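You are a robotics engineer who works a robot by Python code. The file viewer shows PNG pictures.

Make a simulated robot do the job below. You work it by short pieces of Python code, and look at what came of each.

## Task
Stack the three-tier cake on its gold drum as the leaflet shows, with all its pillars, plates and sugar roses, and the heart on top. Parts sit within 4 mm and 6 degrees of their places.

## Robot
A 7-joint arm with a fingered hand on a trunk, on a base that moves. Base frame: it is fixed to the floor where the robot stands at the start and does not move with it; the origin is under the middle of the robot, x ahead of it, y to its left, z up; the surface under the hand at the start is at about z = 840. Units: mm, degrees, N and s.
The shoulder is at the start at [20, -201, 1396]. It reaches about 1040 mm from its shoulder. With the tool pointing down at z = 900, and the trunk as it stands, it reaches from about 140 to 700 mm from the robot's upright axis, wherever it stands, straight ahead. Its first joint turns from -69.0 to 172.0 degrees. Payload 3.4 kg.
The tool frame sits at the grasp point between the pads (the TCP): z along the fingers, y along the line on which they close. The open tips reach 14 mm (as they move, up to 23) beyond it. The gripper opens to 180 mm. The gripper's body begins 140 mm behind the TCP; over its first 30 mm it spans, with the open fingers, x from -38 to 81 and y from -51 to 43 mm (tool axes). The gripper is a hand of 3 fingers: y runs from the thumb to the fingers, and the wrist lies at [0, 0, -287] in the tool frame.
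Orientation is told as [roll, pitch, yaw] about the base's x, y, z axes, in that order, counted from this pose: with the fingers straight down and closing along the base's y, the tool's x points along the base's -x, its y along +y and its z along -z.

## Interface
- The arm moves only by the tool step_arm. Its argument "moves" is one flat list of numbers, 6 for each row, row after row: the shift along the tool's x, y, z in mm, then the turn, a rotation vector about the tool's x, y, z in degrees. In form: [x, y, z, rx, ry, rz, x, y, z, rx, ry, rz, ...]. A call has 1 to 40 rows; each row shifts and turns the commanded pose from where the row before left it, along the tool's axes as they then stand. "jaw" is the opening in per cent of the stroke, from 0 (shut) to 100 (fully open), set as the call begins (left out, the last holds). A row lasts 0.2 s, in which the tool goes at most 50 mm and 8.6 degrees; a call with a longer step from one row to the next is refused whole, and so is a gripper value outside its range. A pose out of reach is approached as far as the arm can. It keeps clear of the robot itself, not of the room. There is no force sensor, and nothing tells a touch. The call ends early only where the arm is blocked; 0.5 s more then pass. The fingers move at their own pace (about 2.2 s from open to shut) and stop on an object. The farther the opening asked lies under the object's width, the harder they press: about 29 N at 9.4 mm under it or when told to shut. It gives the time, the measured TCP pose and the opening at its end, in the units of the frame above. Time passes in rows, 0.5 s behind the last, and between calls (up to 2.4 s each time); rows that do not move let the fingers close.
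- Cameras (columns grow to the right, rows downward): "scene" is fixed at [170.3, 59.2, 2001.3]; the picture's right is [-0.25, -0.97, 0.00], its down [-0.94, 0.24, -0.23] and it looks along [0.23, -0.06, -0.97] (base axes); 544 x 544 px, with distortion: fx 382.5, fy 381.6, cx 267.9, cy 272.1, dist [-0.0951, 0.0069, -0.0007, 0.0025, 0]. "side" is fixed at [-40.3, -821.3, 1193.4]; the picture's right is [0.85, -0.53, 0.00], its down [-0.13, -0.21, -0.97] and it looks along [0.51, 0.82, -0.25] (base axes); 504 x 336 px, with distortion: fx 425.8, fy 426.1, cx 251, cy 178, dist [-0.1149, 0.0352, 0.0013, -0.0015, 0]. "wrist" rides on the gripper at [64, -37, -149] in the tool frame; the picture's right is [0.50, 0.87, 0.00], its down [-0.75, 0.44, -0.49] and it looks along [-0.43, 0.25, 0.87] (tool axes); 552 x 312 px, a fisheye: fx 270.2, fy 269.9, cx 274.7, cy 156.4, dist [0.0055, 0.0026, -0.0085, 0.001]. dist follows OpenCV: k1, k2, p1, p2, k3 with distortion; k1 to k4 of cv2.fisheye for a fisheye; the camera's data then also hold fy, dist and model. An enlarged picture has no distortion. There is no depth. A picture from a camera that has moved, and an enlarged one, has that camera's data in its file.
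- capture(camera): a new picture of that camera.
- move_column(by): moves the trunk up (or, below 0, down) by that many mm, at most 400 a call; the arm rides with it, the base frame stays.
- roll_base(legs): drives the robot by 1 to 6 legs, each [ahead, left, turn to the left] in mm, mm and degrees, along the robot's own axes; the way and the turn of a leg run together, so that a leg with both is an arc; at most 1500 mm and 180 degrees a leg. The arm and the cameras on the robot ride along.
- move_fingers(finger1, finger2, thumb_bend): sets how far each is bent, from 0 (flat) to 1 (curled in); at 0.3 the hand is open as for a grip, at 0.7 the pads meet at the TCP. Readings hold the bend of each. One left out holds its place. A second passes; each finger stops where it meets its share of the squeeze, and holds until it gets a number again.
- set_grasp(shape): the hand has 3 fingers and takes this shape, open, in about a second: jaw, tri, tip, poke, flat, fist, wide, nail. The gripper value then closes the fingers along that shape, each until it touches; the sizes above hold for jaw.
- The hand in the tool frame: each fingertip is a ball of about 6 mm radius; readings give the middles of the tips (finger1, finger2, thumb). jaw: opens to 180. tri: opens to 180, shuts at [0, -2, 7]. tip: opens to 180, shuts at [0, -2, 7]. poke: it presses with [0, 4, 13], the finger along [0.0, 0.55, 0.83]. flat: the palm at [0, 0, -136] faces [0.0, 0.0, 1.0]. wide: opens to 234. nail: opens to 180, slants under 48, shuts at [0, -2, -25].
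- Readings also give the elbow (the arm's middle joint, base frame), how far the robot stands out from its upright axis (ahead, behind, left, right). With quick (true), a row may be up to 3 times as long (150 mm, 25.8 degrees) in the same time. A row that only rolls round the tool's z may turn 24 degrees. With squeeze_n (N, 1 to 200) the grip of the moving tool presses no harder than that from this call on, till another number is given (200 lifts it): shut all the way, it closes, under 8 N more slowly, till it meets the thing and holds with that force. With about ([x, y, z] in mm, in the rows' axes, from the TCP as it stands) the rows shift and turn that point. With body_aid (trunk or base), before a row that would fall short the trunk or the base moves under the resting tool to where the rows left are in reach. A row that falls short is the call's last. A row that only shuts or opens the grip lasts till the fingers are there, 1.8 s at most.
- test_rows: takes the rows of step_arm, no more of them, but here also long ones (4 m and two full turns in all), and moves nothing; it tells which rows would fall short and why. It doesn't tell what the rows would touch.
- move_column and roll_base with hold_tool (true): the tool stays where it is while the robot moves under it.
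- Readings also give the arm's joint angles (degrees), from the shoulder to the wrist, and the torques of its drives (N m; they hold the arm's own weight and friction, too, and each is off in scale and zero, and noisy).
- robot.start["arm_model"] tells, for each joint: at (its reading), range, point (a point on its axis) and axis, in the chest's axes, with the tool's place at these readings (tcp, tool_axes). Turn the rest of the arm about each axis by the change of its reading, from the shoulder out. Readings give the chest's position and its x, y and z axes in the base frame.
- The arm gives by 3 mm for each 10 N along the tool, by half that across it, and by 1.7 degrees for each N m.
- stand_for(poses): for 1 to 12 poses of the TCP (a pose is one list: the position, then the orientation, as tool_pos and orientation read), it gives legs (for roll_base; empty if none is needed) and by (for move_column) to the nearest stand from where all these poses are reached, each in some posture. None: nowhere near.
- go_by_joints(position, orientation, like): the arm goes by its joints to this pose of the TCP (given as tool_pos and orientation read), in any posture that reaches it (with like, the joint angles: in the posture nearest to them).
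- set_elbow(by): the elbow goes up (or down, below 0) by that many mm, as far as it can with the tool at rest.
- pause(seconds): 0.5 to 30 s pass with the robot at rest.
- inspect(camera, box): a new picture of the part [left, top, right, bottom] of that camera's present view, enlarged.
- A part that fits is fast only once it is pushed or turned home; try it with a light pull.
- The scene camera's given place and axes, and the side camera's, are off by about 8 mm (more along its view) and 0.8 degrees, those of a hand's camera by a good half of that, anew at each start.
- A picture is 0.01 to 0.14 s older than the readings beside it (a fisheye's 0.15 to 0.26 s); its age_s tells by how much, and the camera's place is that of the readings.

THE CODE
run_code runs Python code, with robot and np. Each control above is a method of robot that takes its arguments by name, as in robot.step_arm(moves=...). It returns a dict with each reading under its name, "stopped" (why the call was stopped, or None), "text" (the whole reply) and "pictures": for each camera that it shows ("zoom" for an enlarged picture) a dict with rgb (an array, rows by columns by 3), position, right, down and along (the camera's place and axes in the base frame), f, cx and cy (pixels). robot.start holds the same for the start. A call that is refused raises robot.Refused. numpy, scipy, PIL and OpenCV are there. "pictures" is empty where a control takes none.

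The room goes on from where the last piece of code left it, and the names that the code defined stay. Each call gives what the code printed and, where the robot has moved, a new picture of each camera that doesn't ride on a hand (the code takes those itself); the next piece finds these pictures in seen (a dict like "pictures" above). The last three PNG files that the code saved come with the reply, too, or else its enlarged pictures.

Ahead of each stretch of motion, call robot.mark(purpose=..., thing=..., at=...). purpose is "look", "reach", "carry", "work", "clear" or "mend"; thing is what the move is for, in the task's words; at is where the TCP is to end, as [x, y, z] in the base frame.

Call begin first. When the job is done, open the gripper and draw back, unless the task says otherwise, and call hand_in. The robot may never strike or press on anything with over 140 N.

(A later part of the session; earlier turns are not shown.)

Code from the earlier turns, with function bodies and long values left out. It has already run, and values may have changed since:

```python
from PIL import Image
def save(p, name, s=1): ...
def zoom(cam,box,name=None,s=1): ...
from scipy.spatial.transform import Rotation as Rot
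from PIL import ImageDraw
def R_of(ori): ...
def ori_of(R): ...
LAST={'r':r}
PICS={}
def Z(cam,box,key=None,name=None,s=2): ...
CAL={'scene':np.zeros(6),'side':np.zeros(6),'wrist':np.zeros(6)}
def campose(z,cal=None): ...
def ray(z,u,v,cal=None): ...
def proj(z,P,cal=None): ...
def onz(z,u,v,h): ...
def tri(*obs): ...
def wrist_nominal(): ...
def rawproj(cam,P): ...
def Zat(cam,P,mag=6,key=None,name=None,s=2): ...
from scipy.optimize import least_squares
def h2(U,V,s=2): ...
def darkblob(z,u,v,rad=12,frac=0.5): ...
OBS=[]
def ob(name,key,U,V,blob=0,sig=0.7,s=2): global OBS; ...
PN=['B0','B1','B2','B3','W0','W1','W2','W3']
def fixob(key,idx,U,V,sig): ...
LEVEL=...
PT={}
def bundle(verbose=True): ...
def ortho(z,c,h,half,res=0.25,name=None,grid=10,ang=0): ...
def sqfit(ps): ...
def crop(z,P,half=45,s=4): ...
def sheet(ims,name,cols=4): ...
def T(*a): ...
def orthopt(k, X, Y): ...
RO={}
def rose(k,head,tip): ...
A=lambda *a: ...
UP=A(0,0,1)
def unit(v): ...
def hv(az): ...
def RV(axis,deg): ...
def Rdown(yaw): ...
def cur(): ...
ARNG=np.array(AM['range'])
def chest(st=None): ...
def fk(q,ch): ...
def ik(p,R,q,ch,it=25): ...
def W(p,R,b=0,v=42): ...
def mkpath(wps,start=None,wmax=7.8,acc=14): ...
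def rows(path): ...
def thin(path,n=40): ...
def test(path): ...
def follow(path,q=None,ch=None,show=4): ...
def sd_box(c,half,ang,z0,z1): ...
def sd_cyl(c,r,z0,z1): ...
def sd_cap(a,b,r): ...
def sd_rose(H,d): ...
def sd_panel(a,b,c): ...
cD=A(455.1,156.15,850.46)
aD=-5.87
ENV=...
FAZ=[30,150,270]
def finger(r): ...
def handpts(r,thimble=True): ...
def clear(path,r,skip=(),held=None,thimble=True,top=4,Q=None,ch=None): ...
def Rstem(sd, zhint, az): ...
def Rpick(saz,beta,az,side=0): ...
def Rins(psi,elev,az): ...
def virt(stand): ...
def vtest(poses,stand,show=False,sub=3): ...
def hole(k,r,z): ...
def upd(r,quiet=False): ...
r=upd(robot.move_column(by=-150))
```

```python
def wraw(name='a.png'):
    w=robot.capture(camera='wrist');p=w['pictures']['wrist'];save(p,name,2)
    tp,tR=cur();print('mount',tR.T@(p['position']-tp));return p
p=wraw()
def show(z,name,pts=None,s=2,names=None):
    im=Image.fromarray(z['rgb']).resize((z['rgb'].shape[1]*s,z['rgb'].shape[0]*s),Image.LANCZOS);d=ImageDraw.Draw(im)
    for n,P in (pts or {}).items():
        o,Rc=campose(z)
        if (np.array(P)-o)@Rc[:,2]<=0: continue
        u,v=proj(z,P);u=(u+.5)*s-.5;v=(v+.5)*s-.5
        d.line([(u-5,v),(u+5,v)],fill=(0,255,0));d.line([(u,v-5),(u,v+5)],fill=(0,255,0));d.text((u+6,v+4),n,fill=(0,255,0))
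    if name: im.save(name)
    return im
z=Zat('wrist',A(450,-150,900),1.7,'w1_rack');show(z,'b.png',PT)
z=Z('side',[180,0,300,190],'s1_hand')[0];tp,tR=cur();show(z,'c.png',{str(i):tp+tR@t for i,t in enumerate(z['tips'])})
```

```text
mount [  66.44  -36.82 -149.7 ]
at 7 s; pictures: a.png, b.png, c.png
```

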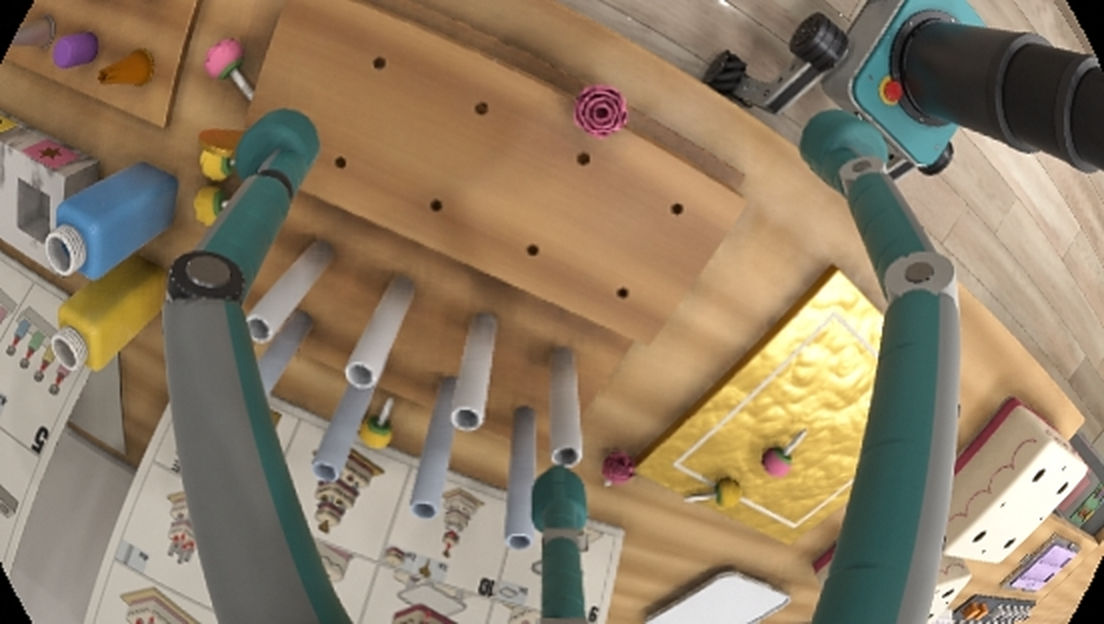

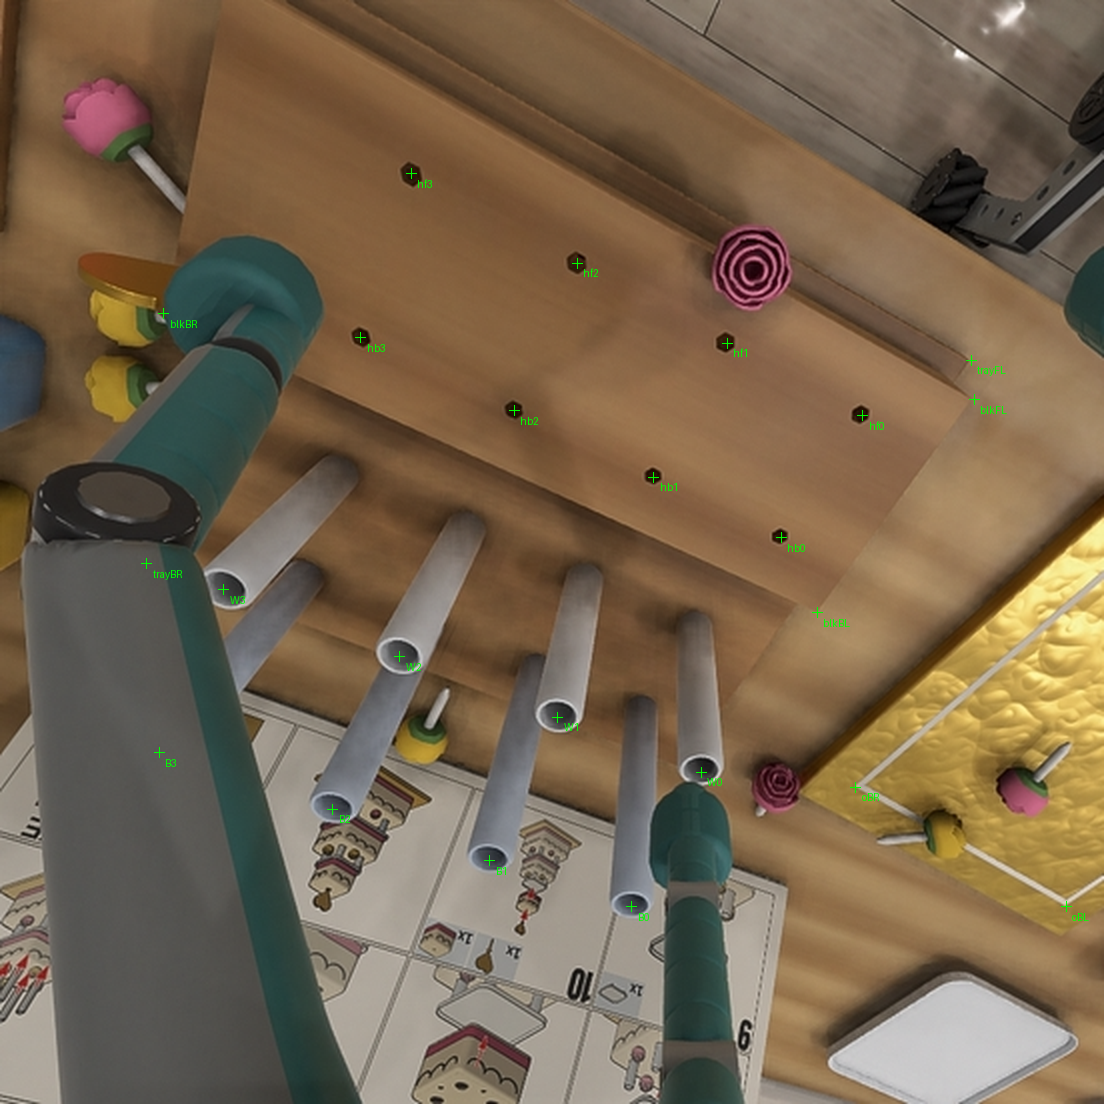

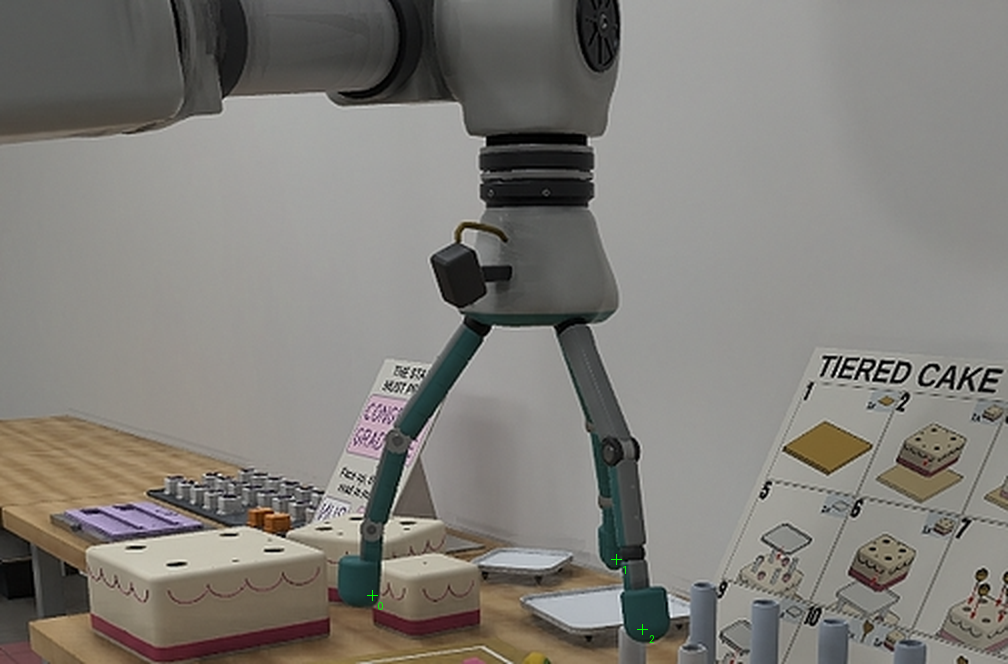

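```python
w=robot.capture(camera='wrist');print(w['text'],w.keys());print(w['pictures']['wrist']['position'],p['position'])
def autoob(key,names,rad=14):
    z=PICS[key]
    for n in names:
        u,v=proj(z,PT[n])
        if 8<u<z['rgb'].shape[1]-8 and 8<v<z['rgb'].shape[0]-8:
            ob(n,key,2*u+.5,2*v+.5,rad);o=OBS[-1];print(n,np.round([o[2]-u,o[3]-v],1),end='; ')
    print()
HB=['hb0','hb1','hb2','hb3','hf0','hf1','hf2','hf3']
autoob('w1_rack',HB,10)
for n,(U,V) in {'W0':(701,769),'W1':(558,715),'W2':(399,655),'B0':(630.5,904),'B1':(489,857),'B2':(332,806)}.items(): ob(n,'w1_rack',U,V,sig=0.8)
OBS=[o for o in OBS if o[0] not in('blkBL',) and not(o[0]=='MrFL' and o[1]=='s_tiers')]
s=bundle()
print(CAL)
tp,tR=cur()
print([ (n,PT[n]) for n in ('hf0','hb3','oFL','TrF','W0')])
```

```text
taken dict_keys(['stopped', 'text', 'taken', 'pictures'])
[ 307.7 -190.8 1157.3] [ 307.7 -190.8 1157.3]
hb0 [-1.1 -1. ]; hb1 [-0.7 -0.9]; hb2 [-0.5 -0.7]; hb3 [ 0.  -0.5]; hf0 [-1.4 -0.8]; hf1 [-1.1 -0.6]; hf2 [-0.6 -0.3]; hf3 [-0.1  0. ]; 
cost 16.46772782012592 323
scene [ 7.97 -7.13 -4.39 -0.74  0.11 -0.7 ] +- [3.81 3.2  2.54 0.15 0.18 0.14]
side [-3.52 -6.41 -2.26  0.07  0.57 -0.07] +- [2.1  1.76 1.52 0.06 0.11 0.13]
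wrist [ 0.48 -5.99 -4.19 -0.23 -0.08  0.03] +- [1.45 1.15 1.22 0.1  0.15 0.14]
pose fixes [[ 0.02  0.11 -0.27 -0.04 -0.01  0.01]
 [-0.02 -0.08  0.16  0.01 -0.   -0.02]]
  big FIX s_t2 [ 0.11 -1.64]
  big FIX w0_f [-3.41 -3.09]
{'scene': array([ 7.97, -7.13, -4.39, -0.74,  0.11, -0.7 ]), 'side': array([-3.52, -6.41, -2.26,  0.07,  0.57, -0.07]), 'wrist': array([ 0.48, -5.99, -4.19, -0.23, -0.08,  0.03])}
[('hf0', array([353.1 , -86.02, 878.13])), ('hb3', array([ 421.22, -263.82,  878.15])), ('oFL', array([373.63, 255.38, 849.69])), ('TrF', array([319.83, 454.8 , 917.41])), ('W0', array([488.56, -80.33, 946.5 ]))]
at 7 s; pictures: none, as the robot has not moved
```

```python
for k in ('P1','Y1','P2','Y2','Y3','Y4','P4','P3'): RO[k]=(RO[k][0]+A(-0.1,-0.7,-0.6),RO[k][1])
TZ=837.9
def run(path,jaw=None,sq=None,quiet=False,hold=0,check=True):
    if check and len(path)>3:
        t=test(path)
        if not t.startswith('every'): print('NOT RUN:',t); return None
    rw=rows(path)+[0.0]*(6*hold);r=None
    for i in range(0,len(rw),240):
        kw={}
        if jaw is not None and i==0: kw['jaw']=float(jaw)
        if sq is not None and i==0: kw['squeeze_n']=float(sq)
        r=robot.step_arm(moves=rw[i:i+240],**kw);upd(r,True)
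        if r['stopped']: break
    tp,tR=cur()
    if not quiet or r['stopped']:
        upd(r);print('  err',tp-path[-1][0],'rot',np.degrees(Rot.from_matrix(tR@path[-1][1].T).as_rotvec()),'tips',r['fingertips'])
    return r
H,d=RO['Y1'];Rp=Rpick(-48,8,210);pp=H-Rp[:,2]*11.5
pa=mkpath([W(A(470,40,1015),Rp@RV(UP,-4),70),W(pp-Rp[:,2]*60,Rp)])
print(len(pa),clear(pa[:8],80),clear(pa,40),clear([(pp,Rp)],27,skip=('Y1',)))
r=run(pa,jaw=23)
print(r.keys(),r['pictures'].keys())
p=wraw()
```

```text
12 [(47.8, 'W0', 'thimble1', 2), (58.8, 'W1', 'thimble1', 0), (61.2, 'B0', 'thimble1', 3), (81.2, 'heart', 'thimble2', 0)] [(35.7, 'P1', 'thimble0', 11), (49.9, 'Y1', 'f0_0', 11), (51.7, 'W0', 'thimble1', 3), (55.4, 'drum', 'thimble0', 11)] [(-1.1, 'drum', 'thimble0', 0), (1.7, 'P1', 'thimble0', 0), (10.9, 'table', 'thimble0', 0), (52.8, 'P2', 'thimble2', 0)]
t 10.5 stopped None pos [522.5, 121.1, 936.3] ori [-4.2, -6.7, -17.5] open 40.3 q [  72.   49.  -72.  120.   73. -102.   -6.] elb [ 272. -132. 1168.]
  err [-3.51  0.91  2.65] rot [-0.1   0.27  0.24] tips [[22.4, 14.2, 7.3], [-22.9, 13.8, 7.5], [-0.3, -26.4, 7.4]]
dict_keys(['stopped', 'text', 'time_s', 'tool_pos', 'orientation', 'opening', 'shape', 'bend', 'fingertips', 'joint angles', 'joint torques', 'elbow', "joints allow a turn about the tool's z of", 'trunk travel left (down, up)', 'robot x, y, heading', 'stands out', 'chest position', 'chest axes', 'pictures']) dict_keys([])
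mount [  64.72  -36.43 -148.11]
at 10 s; pictures: scene, side, a.png
```

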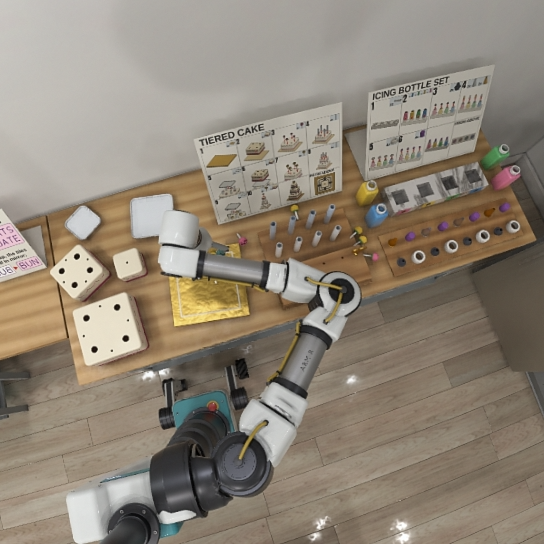

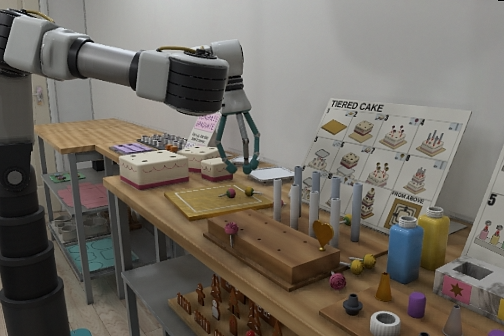

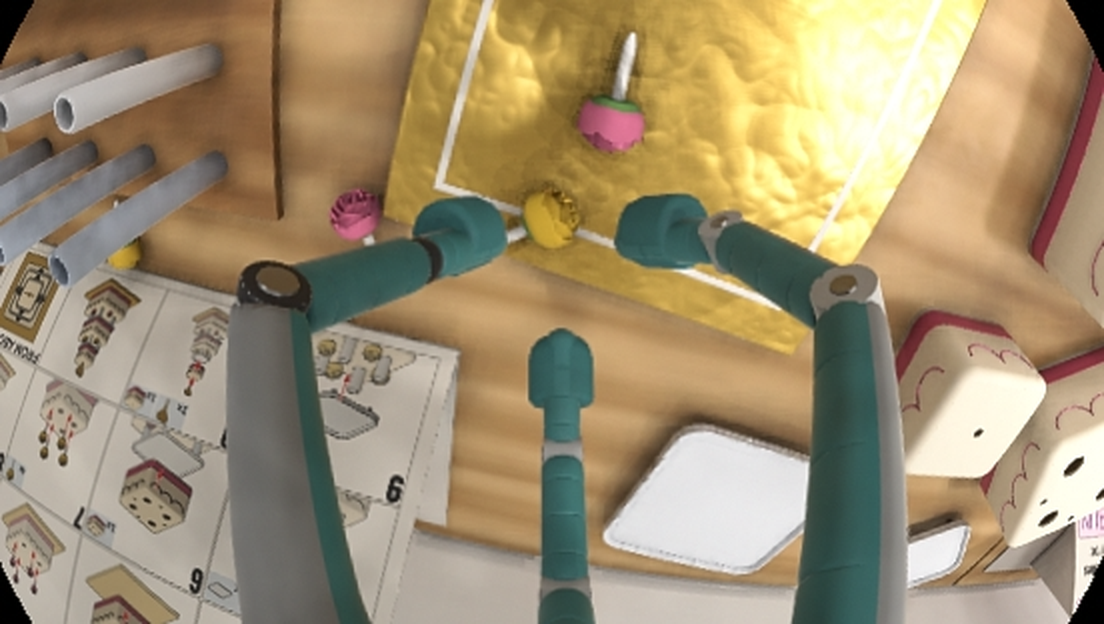

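```python
tp,tR=cur();print(r['text'])
def tipsW():
    tp,tR=cur();return {'t%d'%i:tp+tR@np.array(t) for i,t in enumerate(LAST['r']['fingertips'])}
z=Zat('wrist',RO['Y1'][0],2.2,'w2');show(z,'a.png',{**PT,**tipsW(),'Y1':RO['Y1'][0],'P1':RO['P1'][0],'P1t':RO['P1'][0]+38.4*RO['P1'][1]})
z=Zat('side',tp+A(0,0,20),3.5,'s2');
pts={**tipsW()}
for i,az in enumerate(FAZ):
    for j,J in enumerate(finger(26.5)[1:]): pts['%d%d'%(i,j)]=tp+tR@(hv(az)*J[0]+UP*J[1])
show(z,'b.png',pts)
z=Zat('wrist',tp+tR@A(20,12,-50),1.5,'w2f');show(z,'c.png',pts)
```

```text
time_s: 10.5
tool_pos: [522.5, 121.1, 936.3]
orientation: [-4.2, -6.7, -17.5]
opening: 40.3
shape: jaw
bend: [0.61, 0.61, 0.61]
fingertips: [[22.4, 14.2, 7.3], [-22.9, 13.8, 7.5], [-0.3, -26.4, 7.4]]
joint angles: [72.4, 48.9, -72.5, 119.5, 72.6, -102.2, -5.7]
joint torques: [21.29, 2.37, 10.49, 1.01, -0.54, -0.12, 0.1]
elbow: [271.8, -131.6, 1167.6]
joints allow a turn about the tool's z of: [180.0, -170.0]
trunk travel left (down, up): [-357.0, 186.0]
robot x, y, heading: [-22.7, 344.1, 0.1]
stands out: [612.0, 261.0, 257.0, 552.0]
chest position: [-8.5, 335.2, 1251.2]
chest axes: [[0.9994, -0.0014, -0.0351], [0.0016, 1.0, 0.0043], [0.0351, -0.0044, 0.9994]]
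at 10 s; pictures: a.png, b.png, c.png
```

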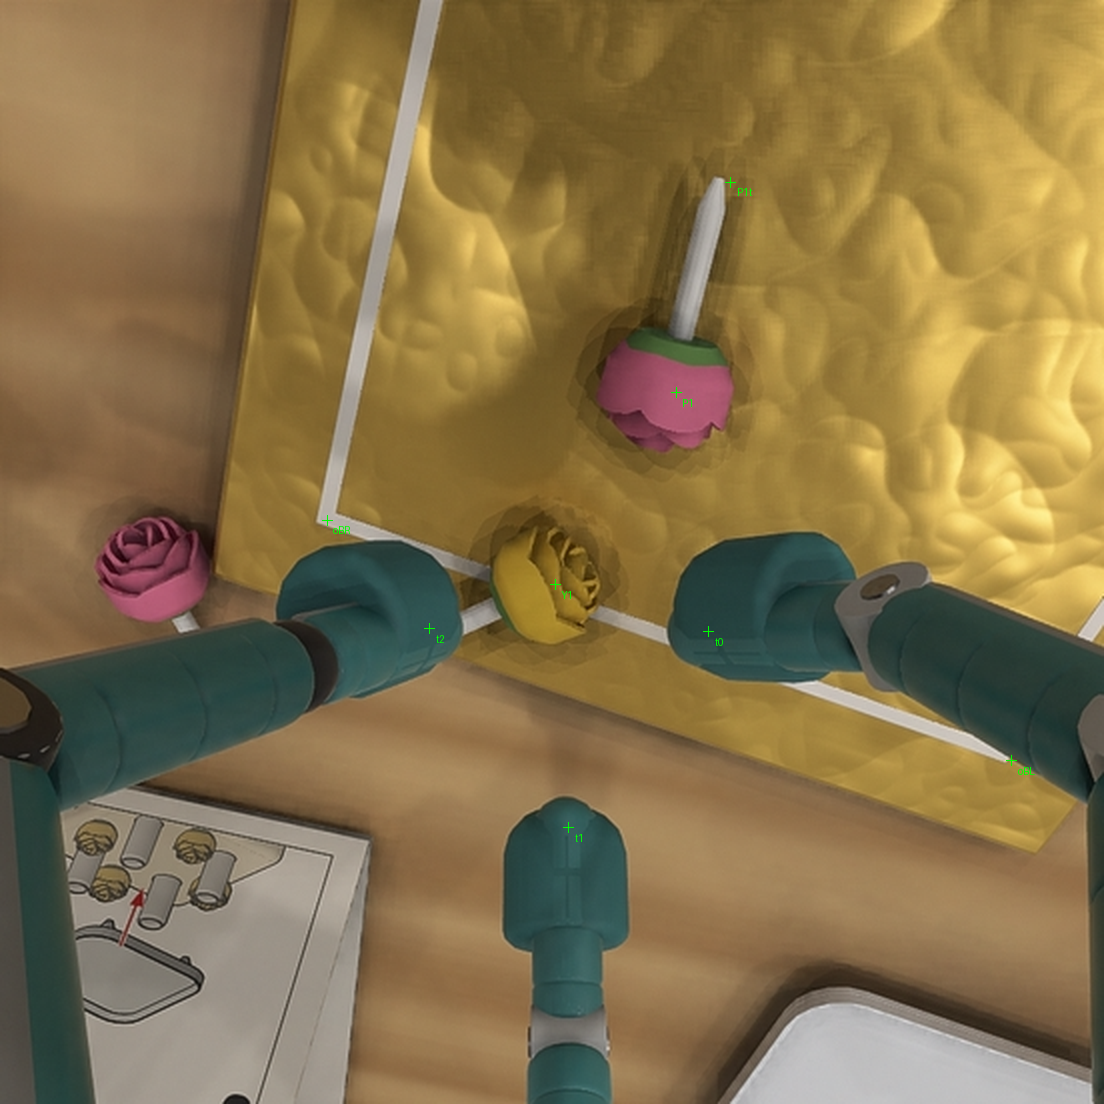

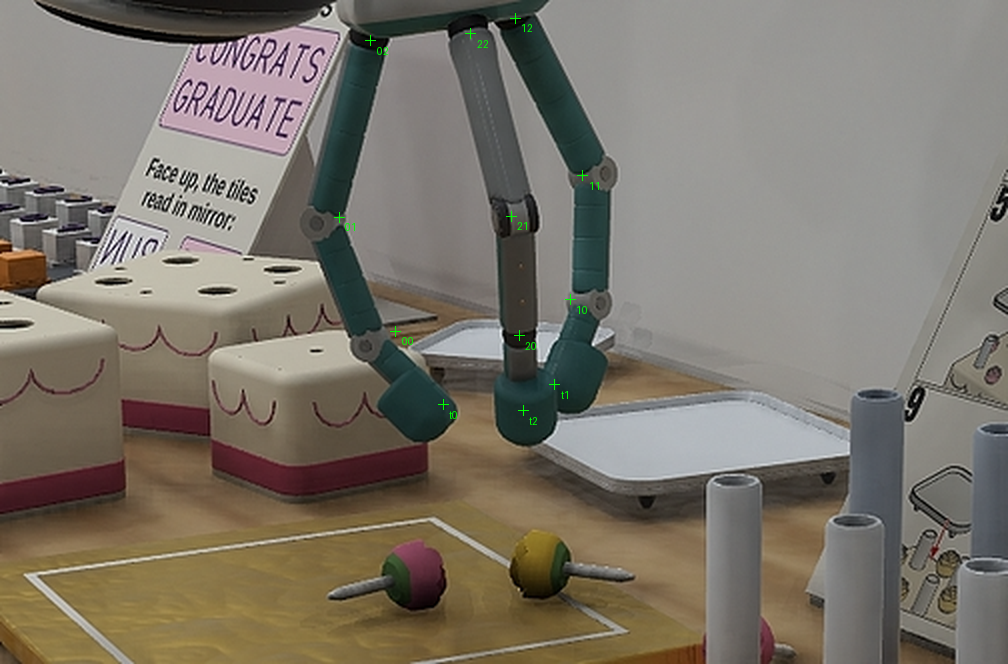

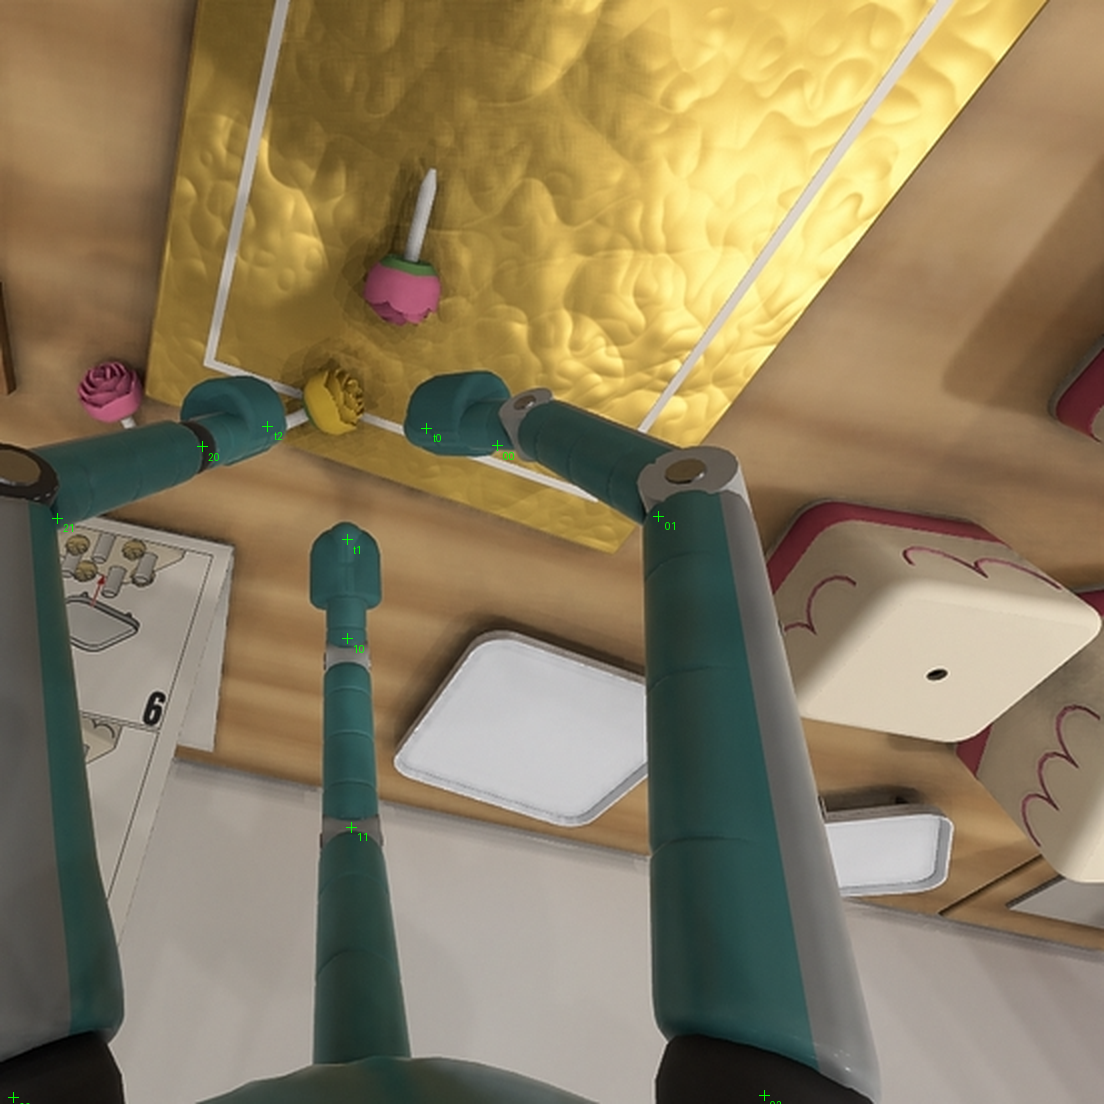

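```python
r=upd(robot.pause(seconds=0.5));print(r['chest position'])
w=robot.capture(camera='wrist');p=w['pictures']['wrist'];tp,tR=cur();print(p['position'],'mount',tR.T@(p['position']-tp));print(np.round(tR.T@np.array([p['right'],p['down'],p['along']]).T*1000))
z=Zat('wrist',tp+tR@A(0,0,7),4,'w2t');show(z,'a.png',{**tipsW()})
z=Zat('side',tp+A(0,0,-15),6,'s2t');show(z,'b.png',{**tipsW(),'Y1':RO['Y1'][0],'P1':RO['P1'][0]})
z=Zat('wrist',A(520,-140,940),2.5,'w2p');show(z,'c.png',PT)
print(PICS['w2t']['f'])
```

```text
t 11.0 stopped None pos [522.4, 121.1, 936.6] ori [-4.2, -6.7, -17.5] open 40.3 q [  72.   49.  -72.  120.   73. -102.   -6.] elb [ 272. -132. 1168.]
[-8.5, 335.2, 1251.2]
[ 436.8  121.4 1078.3] mount [  64.64  -36.39 -148.  ]
[[ 498. -754. -429.]
 [ 867.  434.  244.]
 [   2. -493.  870.]]
1040.8
at 11 s; pictures: scene, side, a.png, b.png, c.png
```

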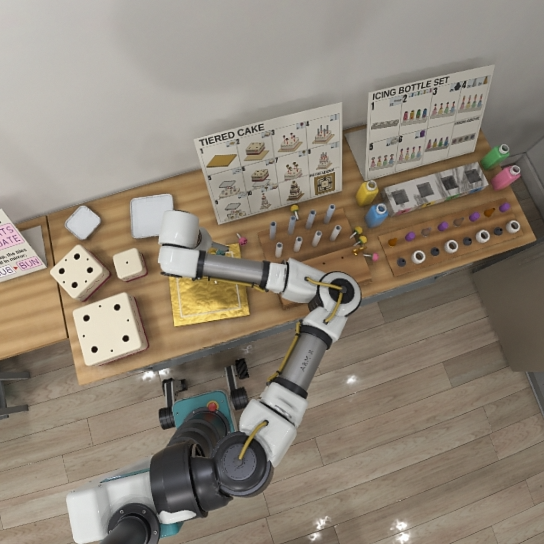

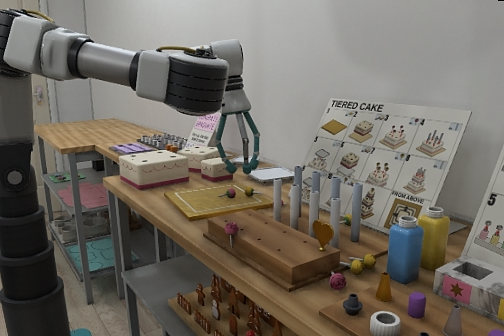

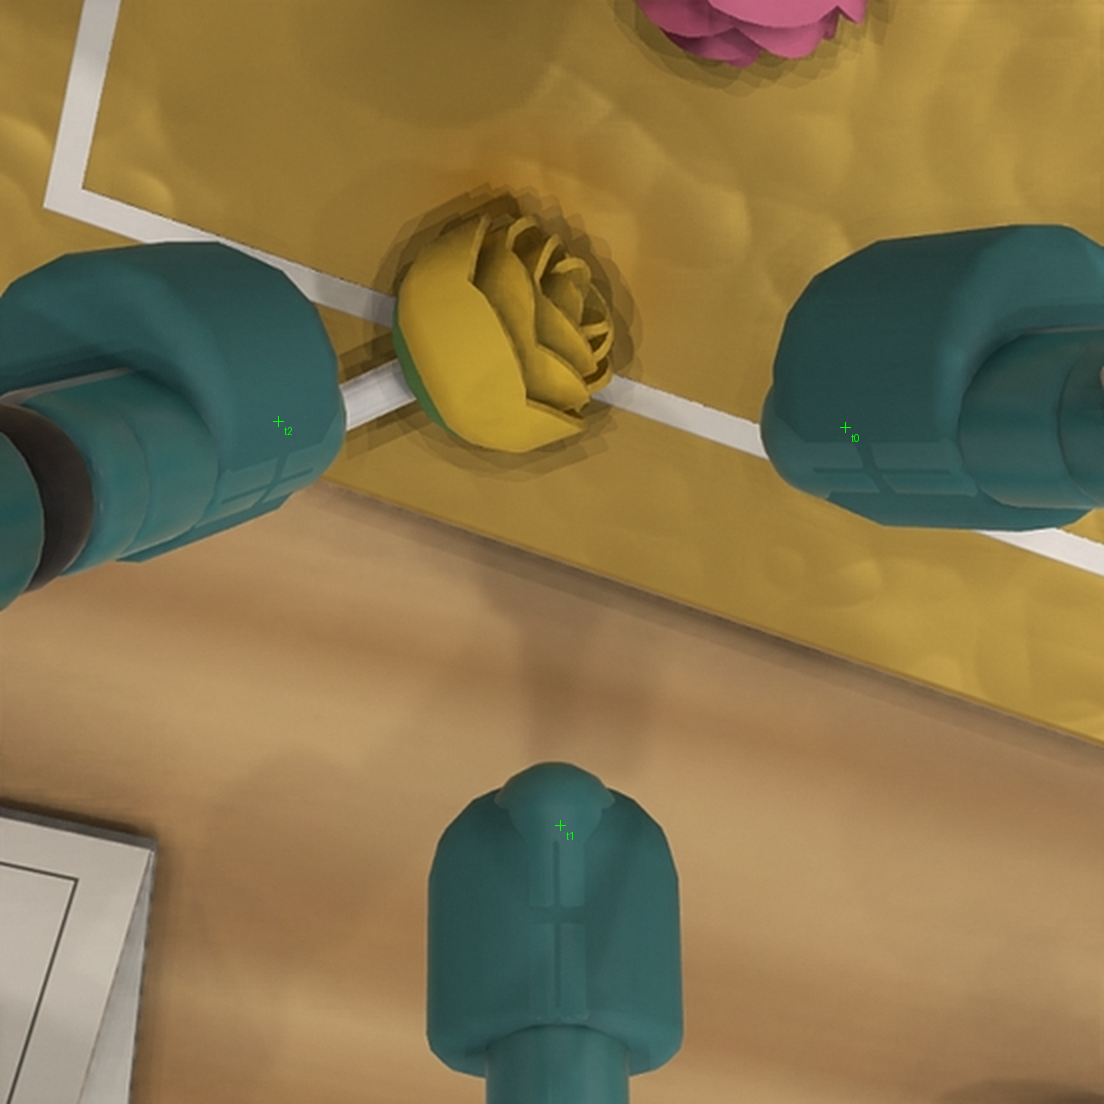

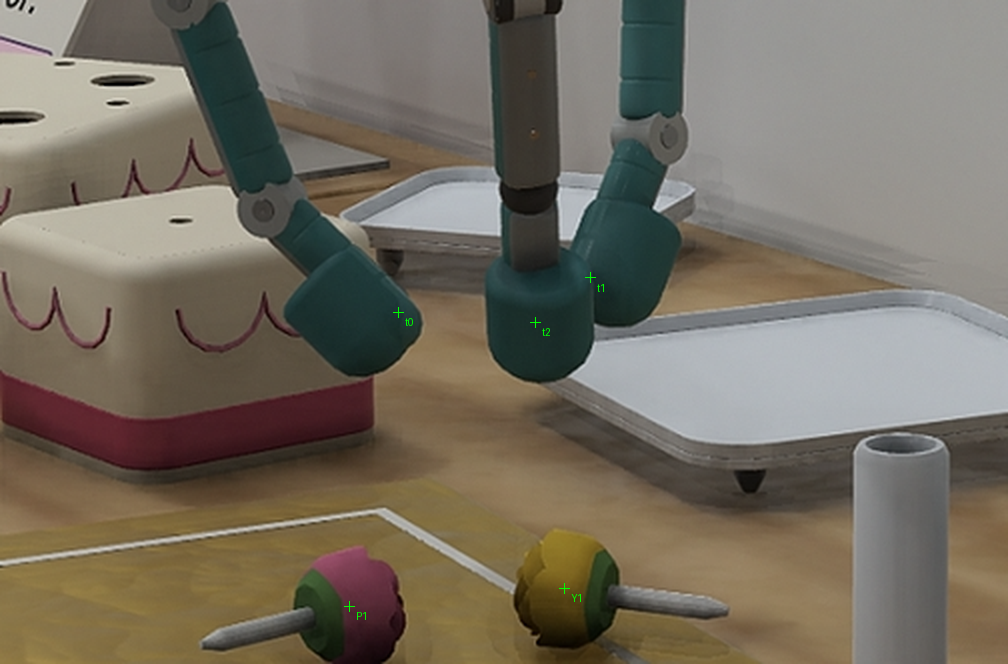

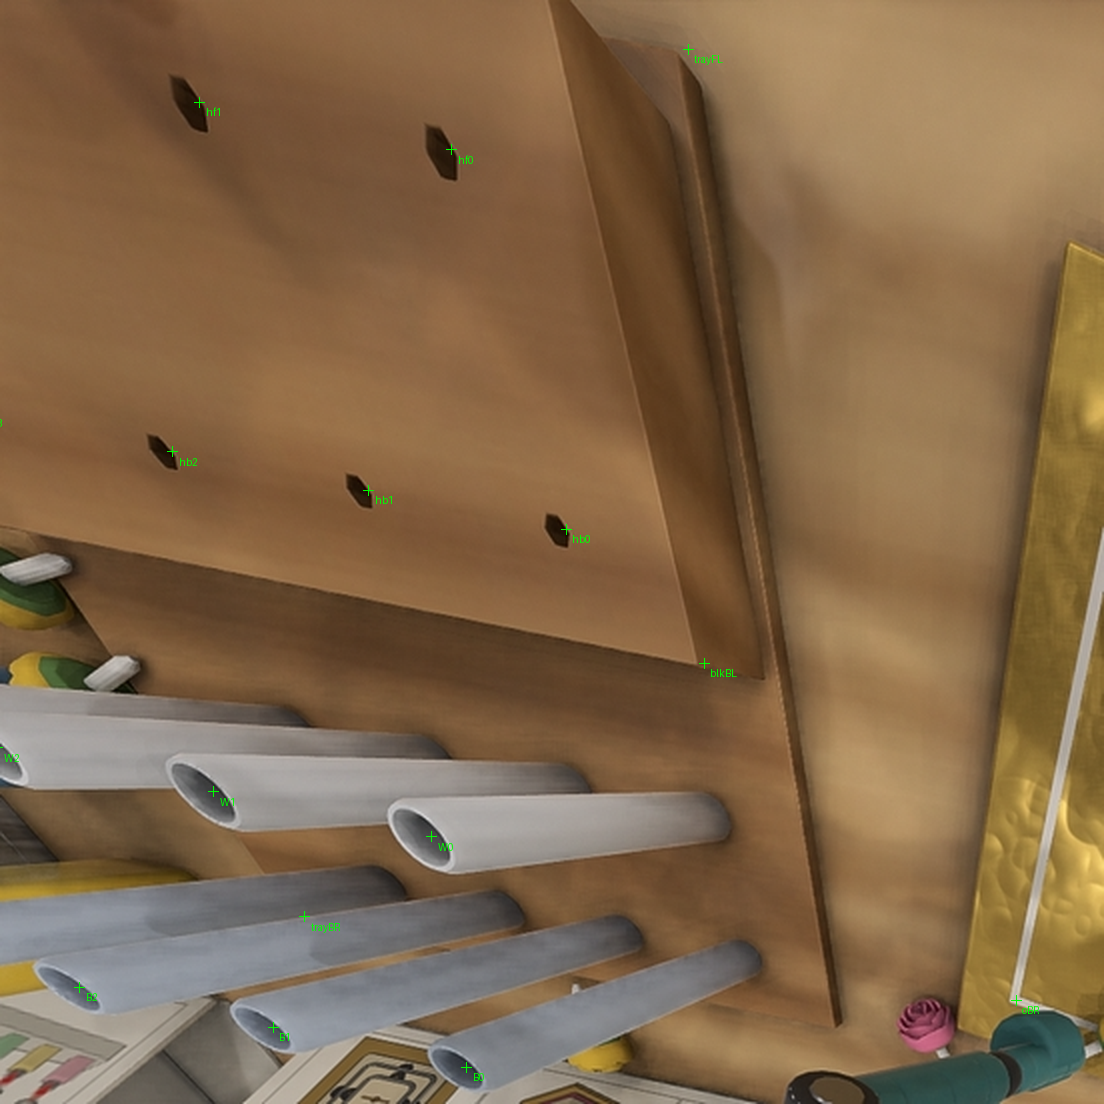

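```python
M0p=A(64.3,-37.1,-149.2)
_a=hv(-30);M0R=np.array([hv(60),-_a*np.cos(np.radians(29.5))-UP*np.sin(np.radians(29.5)),-_a*np.sin(np.radians(29.5))+UP*np.cos(np.radians(29.5))]).T;print(M0R)
def prep(z):
    # hand camera: tool pose = mean of the tool reading and the pose that the camera data imply
    if z['cam']!='wrist' or 'ep' in z: return z
    Rc=np.array([z['right'],z['down'],z['along']]).T;U,_,V=np.linalg.svd(Rc);R2=U@V@M0R.T
    z['cp']=np.array(z['position'])-R2@M0p;z['cR']=R2
    z['eR']=z['tR']@Rot.from_rotvec(Rot.from_matrix(z['tR'].T@R2).as_rotvec()/2).as_matrix();z['ep']=(z['cp']+z['tp'])/2
    z['pid']=tuple(np.round(z['position'],0));return z
POSEFIX={}
def toolpose(z,fix=None):
    prep(z);f=POSEFIX.get(z['pid'],np.zeros(6)) if fix is None else fix
    return z['ep']+f[:3],Rot.from_rotvec(np.radians(f[3:])).as_matrix()@z['eR']
def campose(z,cal=None):
    cal=cal or CAL;c=cal[z['cam']]
    if z['cam']=='wrist':
        tp,tR=toolpose(z,cal.get('fix'));return tp+tR@(M0p+c[:3]),tR@Rot.from_rotvec(np.radians(c[3:])).as_matrix()@M0R
    Rc=np.array([z['right'],z['down'],z['along']]).T;U,_,Vt=np.linalg.svd(Rc);Rc=U@Vt
    return np.array(z['position'])+c[:3], Rot.from_rotvec(np.radians(c[3:])).as_matrix()@Rc
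def wrist_nominal():
    tp,tR=cur();Rc=tR@M0R;return dict(cam='wrist',position=tp+tR@M0p,right=Rc[:,0],down=Rc[:,1],along=Rc[:,2],tR=tR,tp=tp)
for k in ('w2','w2f'): prep(PICS[k]);PICS[k]['pid']=prep(PICS['w2t'])['pid'];PICS[k]['ep']=PICS['w2t']['ep'];PICS[k]['eR']=PICS['w2t']['eR']
TFIX=[]  # (picture, picture that gives the pose, tool point, u, v, sigma)
def tfix(key,pk,i,U,V,sig): TFIX.append((key,pk,PICS[key]['tips'][i],*h2(U,V),sig))
tfix('s_t2','w0_f',1,224,424,2);tfix('w0_f','w0_f',1,538,340,6)
tfix('w2t','w2t',1,554,827,2);tfix('w2t','w2t',0,838,425,2.5);tfix('w2t','w2t',2,270,420,2.5)
def bundle(verbose=True):
    names=sorted(n for n in set(o[0] for o in OBS) if sum(o[0]==n for o in OBS)>=2)
    for n in names:
        if n not in PT: PT[n]=tri(*[(PICS[o[1]],o[2],o[3]) for o in OBS if o[0]==n])[0]
    idx={n:i for i,n in enumerate(names)};obs=[o for o in OBS if o[0] in idx]
    keys=sorted(set(o[1] for o in obs));byk={k:[o for o in obs if o[1]==k] for k in keys}
    poses=sorted(set(prep(PICS[k])['pid'] for k in keys if PICS[k]['cam']=='wrist'));pidx={p:i for i,p in enumerate(poses)};n0=18+6*len(poses)
    x0=np.r_[CAL['scene'],CAL['side'],CAL['wrist'],np.concatenate([POSEFIX.get(p,np.zeros(6)) for p in poses]),np.concatenate([PT[n] for n in names])]
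    def res(x,det=False):
        cal={'scene':x[:6],'side':x[6:12],'wrist':x[12:18]};P=x[n0:].reshape(-1,3);out=[];D=[]
        fx=lambda z:x[18+6*pidx[prep(z)['pid']]:][:6]
        for k in keys:
            z=PICS[k];oo=byk[k];c=dict(cal,fix=fx(z)) if z['cam']=='wrist' else cal
            e=proj(z,P[[idx[o[0]] for o in oo]],c)-np.array([[o[2],o[3]] for o in oo]);out.append((e/np.array([[o[4]] for o in oo])).ravel())
            if det: D+=[(o[0],k,ee) for o,ee in zip(oo,e)]
        for k,pk,Pt,u,v,s in TFIX:
            f=fx(PICS[pk]);tp,tR=toolpose(PICS[pk],f);e=proj(PICS[k],tp+tR@Pt,dict(cal,fix=f))-[u,v];out.append(e/s)
            if det: D.append(('FIX',k,e))
        for g in LEVEL:
            zz=np.array([P[idx[n],2] for n in g if n in idx])
            if len(zz)>1: out.append((zz-zz.mean())/0.15)
        out+=[x[0:3]/8,x[3:6]/0.7,x[6:9]/8,x[9:12]/0.7,x[12:15]/3.5,x[15:18]/0.4,(x[18:n0].reshape(-1,6)/np.array([.8,.8,.8,.1,.1,.1])).ravel()]
        return D if det else np.concatenate(out)
    s=least_squares(res,x0,loss='soft_l1',f_scale=2.0,x_scale='jac',max_nfev=25)
    x=s.x;CAL['scene']=x[:6];CAL['side']=x[6:12];CAL['wrist']=x[12:18]
    for n in names: PT[n]=x[n0:].reshape(-1,3)[idx[n]]
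    for p_,i in pidx.items(): POSEFIX[p_]=x[18+6*i:24+6*i]
    if verbose:
        print('cost',s.cost,len(s.fun));sd=np.sqrt(np.diag(np.linalg.pinv(s.jac.T@s.jac)))
        for i,k in enumerate(CAL): print(k,CAL[k],'+-',sd[6*i:6*i+6])
        for p_ in poses:
            z=[PICS[k] for k in keys if PICS[k].get('pid')==p_][-1];tp,tR=toolpose(z);print(' true',tp,'reading err',z['tp']-tp,'camdata err',z['cp']-tp,'rot',POSEFIX[p_][3:])
        for n,k,e in res(x,True):
            if np.linalg.norm(e)>1.5: print('  big',n,k,e)
ob('j2d','s2t',263,209);ob('j2d','w2f',526,401);ob('j2m','s2',317,223);ob('j2m','w2f',686,470)
ob('oBR','w2t',44,208,sig=1);ob('oBL','w2',1012,764,sig=2)
for n,(U,V) in {'hf1':(189,103),'hf0':(441,152),'hb2':(162,452),'hb1':(359,491),'hb0':(557,530)}.items(): ob(n,'w2p',U,V,18)
for n,(U,V) in {'W0':(422,836),'W1':(204,793),'B0':(458,1067),'B1':(263,1027),'B2':(70,987)}.items(): ob(n,'w2p',U,V,sig=1)
ob('Sh','w2f',937,674,10)
bundle()
print('commanded',pa[-1][0])
tp,tR=toolpose(PICS['w2t'])
for n in('j2d','j2m'): q=tR.T@(PT[n]-tp);print(n,q,q@hv(30))
print([ (n,PT[n]) for n in ('hf0','hb3','oFL','TrF','W0')])
```

```text
[[ 0.5  -0.75 -0.43]
 [ 0.87  0.44  0.25]
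 [ 0.   -0.49  0.87]]
cost 25.46188057369703 369
scene [ 7.62 -8.73 -5.85 -0.71  0.08 -0.73] +- [3.36 2.78 2.14 0.13 0.17 0.11]
side [-2.42 -4.65 -2.43  0.15  0.57 -0.08] +- [1.6  1.53 1.42 0.05 0.1  0.1 ]
wrist [ 1.15 -5.43 -4.9  -0.25  0.01  0.1 ] +- [0.46 0.43 0.8  0.09 0.12 0.11]
 true [ 372.77 -154.06 1008.83] reading err [ 1.43 -0.04 -1.23] camdata err [-0.86  0.52 -0.73] rot [-0.01  0.01  0.01]
 true [ 395.54 -494.29 1158.31] reading err [ 0.16 -0.61 -0.21] camdata err [-0.58  0.12  0.93] rot [ 0.11 -0.04  0.07]
 true [522.53 121.33 935.61] reading err [-0.13 -0.23  0.99] camdata err [ 0.08 -0.   -0.16] rot [-0.05  0.06 -0.09]
  big oBL w2 [-3.79 -0.8 ]
  big FIX w0_f [-0.47  3.24]
  big FIX w2t [-0.42 -2.52]
  big FIX w2t [-1.82  1.01]
  big FIX w2t [1.85 0.55]
commanded [526.01 120.19 933.65]
j2d [ 47.96  20.45 -23.15] 51.76086794441907
j2m [ 58.1   25.93 -72.06] 63.27659459694042
[('hf0', array([352.95, -86.72, 880.09])), ('hb3', array([ 420.5 , -264.06,  880.12])), ('oFL', array([373.37, 253.51, 852.48])), ('TrF', array([319.86, 452.23, 920.04])), ('W0', array([487.79, -81.16, 948.08]))]
at 11 s; pictures: none, as the robot has not moved
```

```python
old={'hf0':[353.25,-85.33,878.63],'hb3':[421.48,-263.25,878.63],'oFL':[373.55,256.18,850.45],'TrF':[319.58,455.5,918.52],'W0':[488.84,-79.72,946.93],'B3':[556.53,-257.3,966.89],'oBR':[536.59,55.83,850.47],'MpB':[625.02,516.97,908.27],'Sh':[568.98,371.65,898.43],'trayFR':[329.89,-337.29,845.64],'trayBR':[589.2,-325.51,845.65]}
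Xo=np.c_[np.array(list(old.values())),np.ones(len(old))];AF=np.linalg.lstsq(Xo,np.array([PT[k] for k in old]),rcond=None)[0]
o2n=lambda P:np.r_[np.array(P,float),1]@AF
for k in RO: RO[k]=(o2n(RO[k][0]-A(-0.1,-0.7,-0.6)),RO[k][1]);print(k,RO[k][0])
cB,aB,rB=sqfit([PT[n] for n in ['TrB','TrR','TrF','TrL']]);cM,aM,rM=sqfit([PT[n] for n in ['MrBL','MrBR','MrFL','MrFR']]);cD,aD,rD=sqfit([PT[n] for n in ['oFL','oFR','oBR','oBL']]);aD-=45
print(cB,aB,rB,cM,aM,rM,cD,aD,rD,PT['Sh'],PT['B0'],PT['trayFL'])
TZ=840.3
_ENV0=dict(ENV)
def shifted(f,c): 
    dlt=o2n(c)-np.array(c,float); return lambda X:f(X-dlt)
for k,c in {'table':(450,0,838.5),'leaflet':(645,-170,850),'drum':(455,156,850),'tray':(453,-186,845),'block':(388,-190,878),'blue':(522,-406,900),'yellowb':(603,-403,900),'nozzle':(434,-442,860),'tray2':(420,-420,845),'heart':(423,-308,900),'big':(387,461,900),'mid':(582,527,880),'top':(569,372,880),'plate1':(717,277,850),'plate2':(755,503,850)}.items(): ENV[k]=shifted(_ENV0[k],c)
for n in PN: ENV[n]=sd_cyl(PT[n],8.8,845,PT[n][2])
for k,(H,d) in RO.items(): ENV[k]=sd_rose(H,d)
FT=np.array([[6.5,7,35,-19,53,-67],[26.5,7.3,51.8,-23,63.3,-71],[60,7.3,74,-29,71,-78],[95.5,7.2,91.6,-31.7,75.6,-80.3],[123.5,-10,110,-46,84,-89]])
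EST={'p':toolpose(PICS['w2t'])[0],'R':toolpose(PICS['w2t'])[1],'v':0.3**2}
def cur(): return EST['p'].copy(),EST['R'].copy()
def fuse(p,R,sig):
    g=EST['v']/(EST['v']+sig**2);EST['p']=EST['p']+g*(p-EST['p']);EST['v']*=1-g
    EST['R']=EST['R']@Rot.from_rotvec(Rot.from_matrix(EST['R'].T@R).as_rotvec()*max(g,0.4)).as_matrix()
def rd(): return np.array(LAST['r']['tool_pos'],float),R_of(LAST['r']['orientation'])
def run(path,jaw=None,sq=None,quiet=False,hold=0,check=True,**kws):
    if check and len(path)>3:
        t=test(path)
        if not t.startswith('every'): print('NOT RUN:',t); return None
    rw=rows(path)+[0.0]*(6*hold);r=None
    for i in range(0,len(rw),240):
        kw=dict(kws)
        if jaw is not None and i==0: kw['jaw']=float(jaw)
        if sq is not None and i==0: kw['squeeze_n']=float(sq)
        r=robot.step_arm(moves=rw[i:i+240],**kw);upd(r,True)
        if r['stopped']: break
    L=np.linalg.norm(path[-1][0]-path[0][0])+3*np.degrees(Rot.from_matrix(path[0][1].T@path[-1][1]).magnitude())
    EST['p'],EST['R']=path[-1][0].copy(),path[-1][1].copy();EST['v']+=0.15**2+min(0.006*L,2)**2
    tp,tR=rd();e=tp-path[-1][0]
    if r['stopped'] or np.linalg.norm(e)>5: EST['v']=1e4
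    fuse(tp,tR,0.9)
    if not quiet or r['stopped']:
        upd(r);print('  read-plan',e,'rot',np.degrees(Rot.from_matrix(tR@path[-1][1].T).as_rotvec()),'tips',r['fingertips'])
    EST['fresh']=True
    return r
def grip(jaw,sq=None,n=1):
    kw={'squeeze_n':float(sq)} if sq else {}
    r=robot.step_arm(moves=[0.0]*(6*n),jaw=float(jaw),**kw);upd(r,True);print('grip: t',r['time_s'],'open',r['opening'],'tips',r['fingertips'],'pos',r['tool_pos'],r['stopped']);return r
_Z0=Z
def Z(cam,box,key=None,name=None,s=2):
    z,rr=_Z0(cam,box,key,name,s)
    if cam=='wrist':
        prep(z)
        if EST.get('fresh'): fuse(z['cp'],z['cR'],0.7);EST['fresh']=False
        z['ep'],z['eR']=cur();z['pid']=(LAST['r'].get('time_s'),)
    return z,rr
z=PICS['w2t'];Hy=onz(z,*h2(503,329),RO['Y1'][0][2]);print('Y1 by hand camera',Hy)
Hp=onz(PICS['w2'],*h2(666,391),RO['P1'][0][2]);print('P1 by hand camera',Hp)
Rp=Rpick(-48,8,210);pp=Hy-Rp[:,2]*6.3
print(clear([(pp,Rp)],26.5),clear([(pp,Rp)],26.5,thimble=False))
```

```text
P1 [484.41 126.33 865.23]
Y1 [531.93 111.11 865.29]
P2 [558.48  13.8  853.55]
Y3 [ 500.56 -348.94  853.23]
Y4 [ 466.76 -352.52  852.96]
P4 [ 403.02 -371.72  853.15]
Y2 [ 623.06 -172.71  853.68]
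P3 [ 327.77 -154.9   890.4 ]
[386.77 458.06 920.03] 4.984664223322737 [67.15 67.25 67.17 67.27] [581.71 524.11 909.61] 31.228150019546128 [47.49 48.91 50.47 48.8 ] [454.73 153.73 852.5 ] -5.910691025503148 [128.74 128.56 128.99 129.  ] [568.19 368.4  900.24] [547.6  -78.55 967.99] [316.49 -48.88 847.22]
Y1 by hand camera [531.47 110.26 865.29]
P1 by hand camera [483.75 126.78 865.23]
[(-3.2, 'drum', 'thimble0', 0), (0.2, 'P1', 'thimble0', 0), (6.4, 'Y1', 'f1_0', 0), (8.9, 'table', 'thimble0', 0)] [(1.9, 'drum', 'f0_0', 0), (6.1, 'P1', 'f0_0', 0), (6.4, 'Y1', 'f1_0', 0), (13.9, 'table', 'f0_0', 0)]
at 11 s; pictures: none, as the robot has not moved
```

```python
robot.mark(purpose='reach',thing='yellow sugar rose lying on the drum',at=[float(x) for x in pp])
pa=mkpath([W(pp-Rp[:,2]*22,Rp,10,25),W(pp,Rp,0,8)]);print(len(pa))
r=run(pa)
z=Zat('side',pp,6,'s3');show(z,'b.png',tipsW())
z=Zat('wrist',pp+Rp[:,2]*7,3.5,'w3');show(z,'a.png',{**tipsW(),'oBR':PT['oBR'],'Y1':Hy,'P1':Hp})
print(r['joint torques'],cur()[0])
```

```text
6
t 12.7 stopped None pos [530.9, 111.2, 871.0] ori [-3.7, -7.1, -17.5] open 40.3 q [ 68.  50. -77. 116.  66. -95.  -8.] elb [ 260. -133. 1146.]
  read-plan [ 0.02  0.29 -0.53] rot [ 0.25 -0.27  0.3 ] tips [[22.4, 14.2, 7.3], [-22.9, 13.8, 7.5], [-0.3, -26.4, 7.4]]
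[20.1, 3.71, 10.47, 1.65, -0.67, 0.05, 0.01] [530.51 110.92 871.15]
at 13 s; pictures: scene, side, b.png, a.png
```

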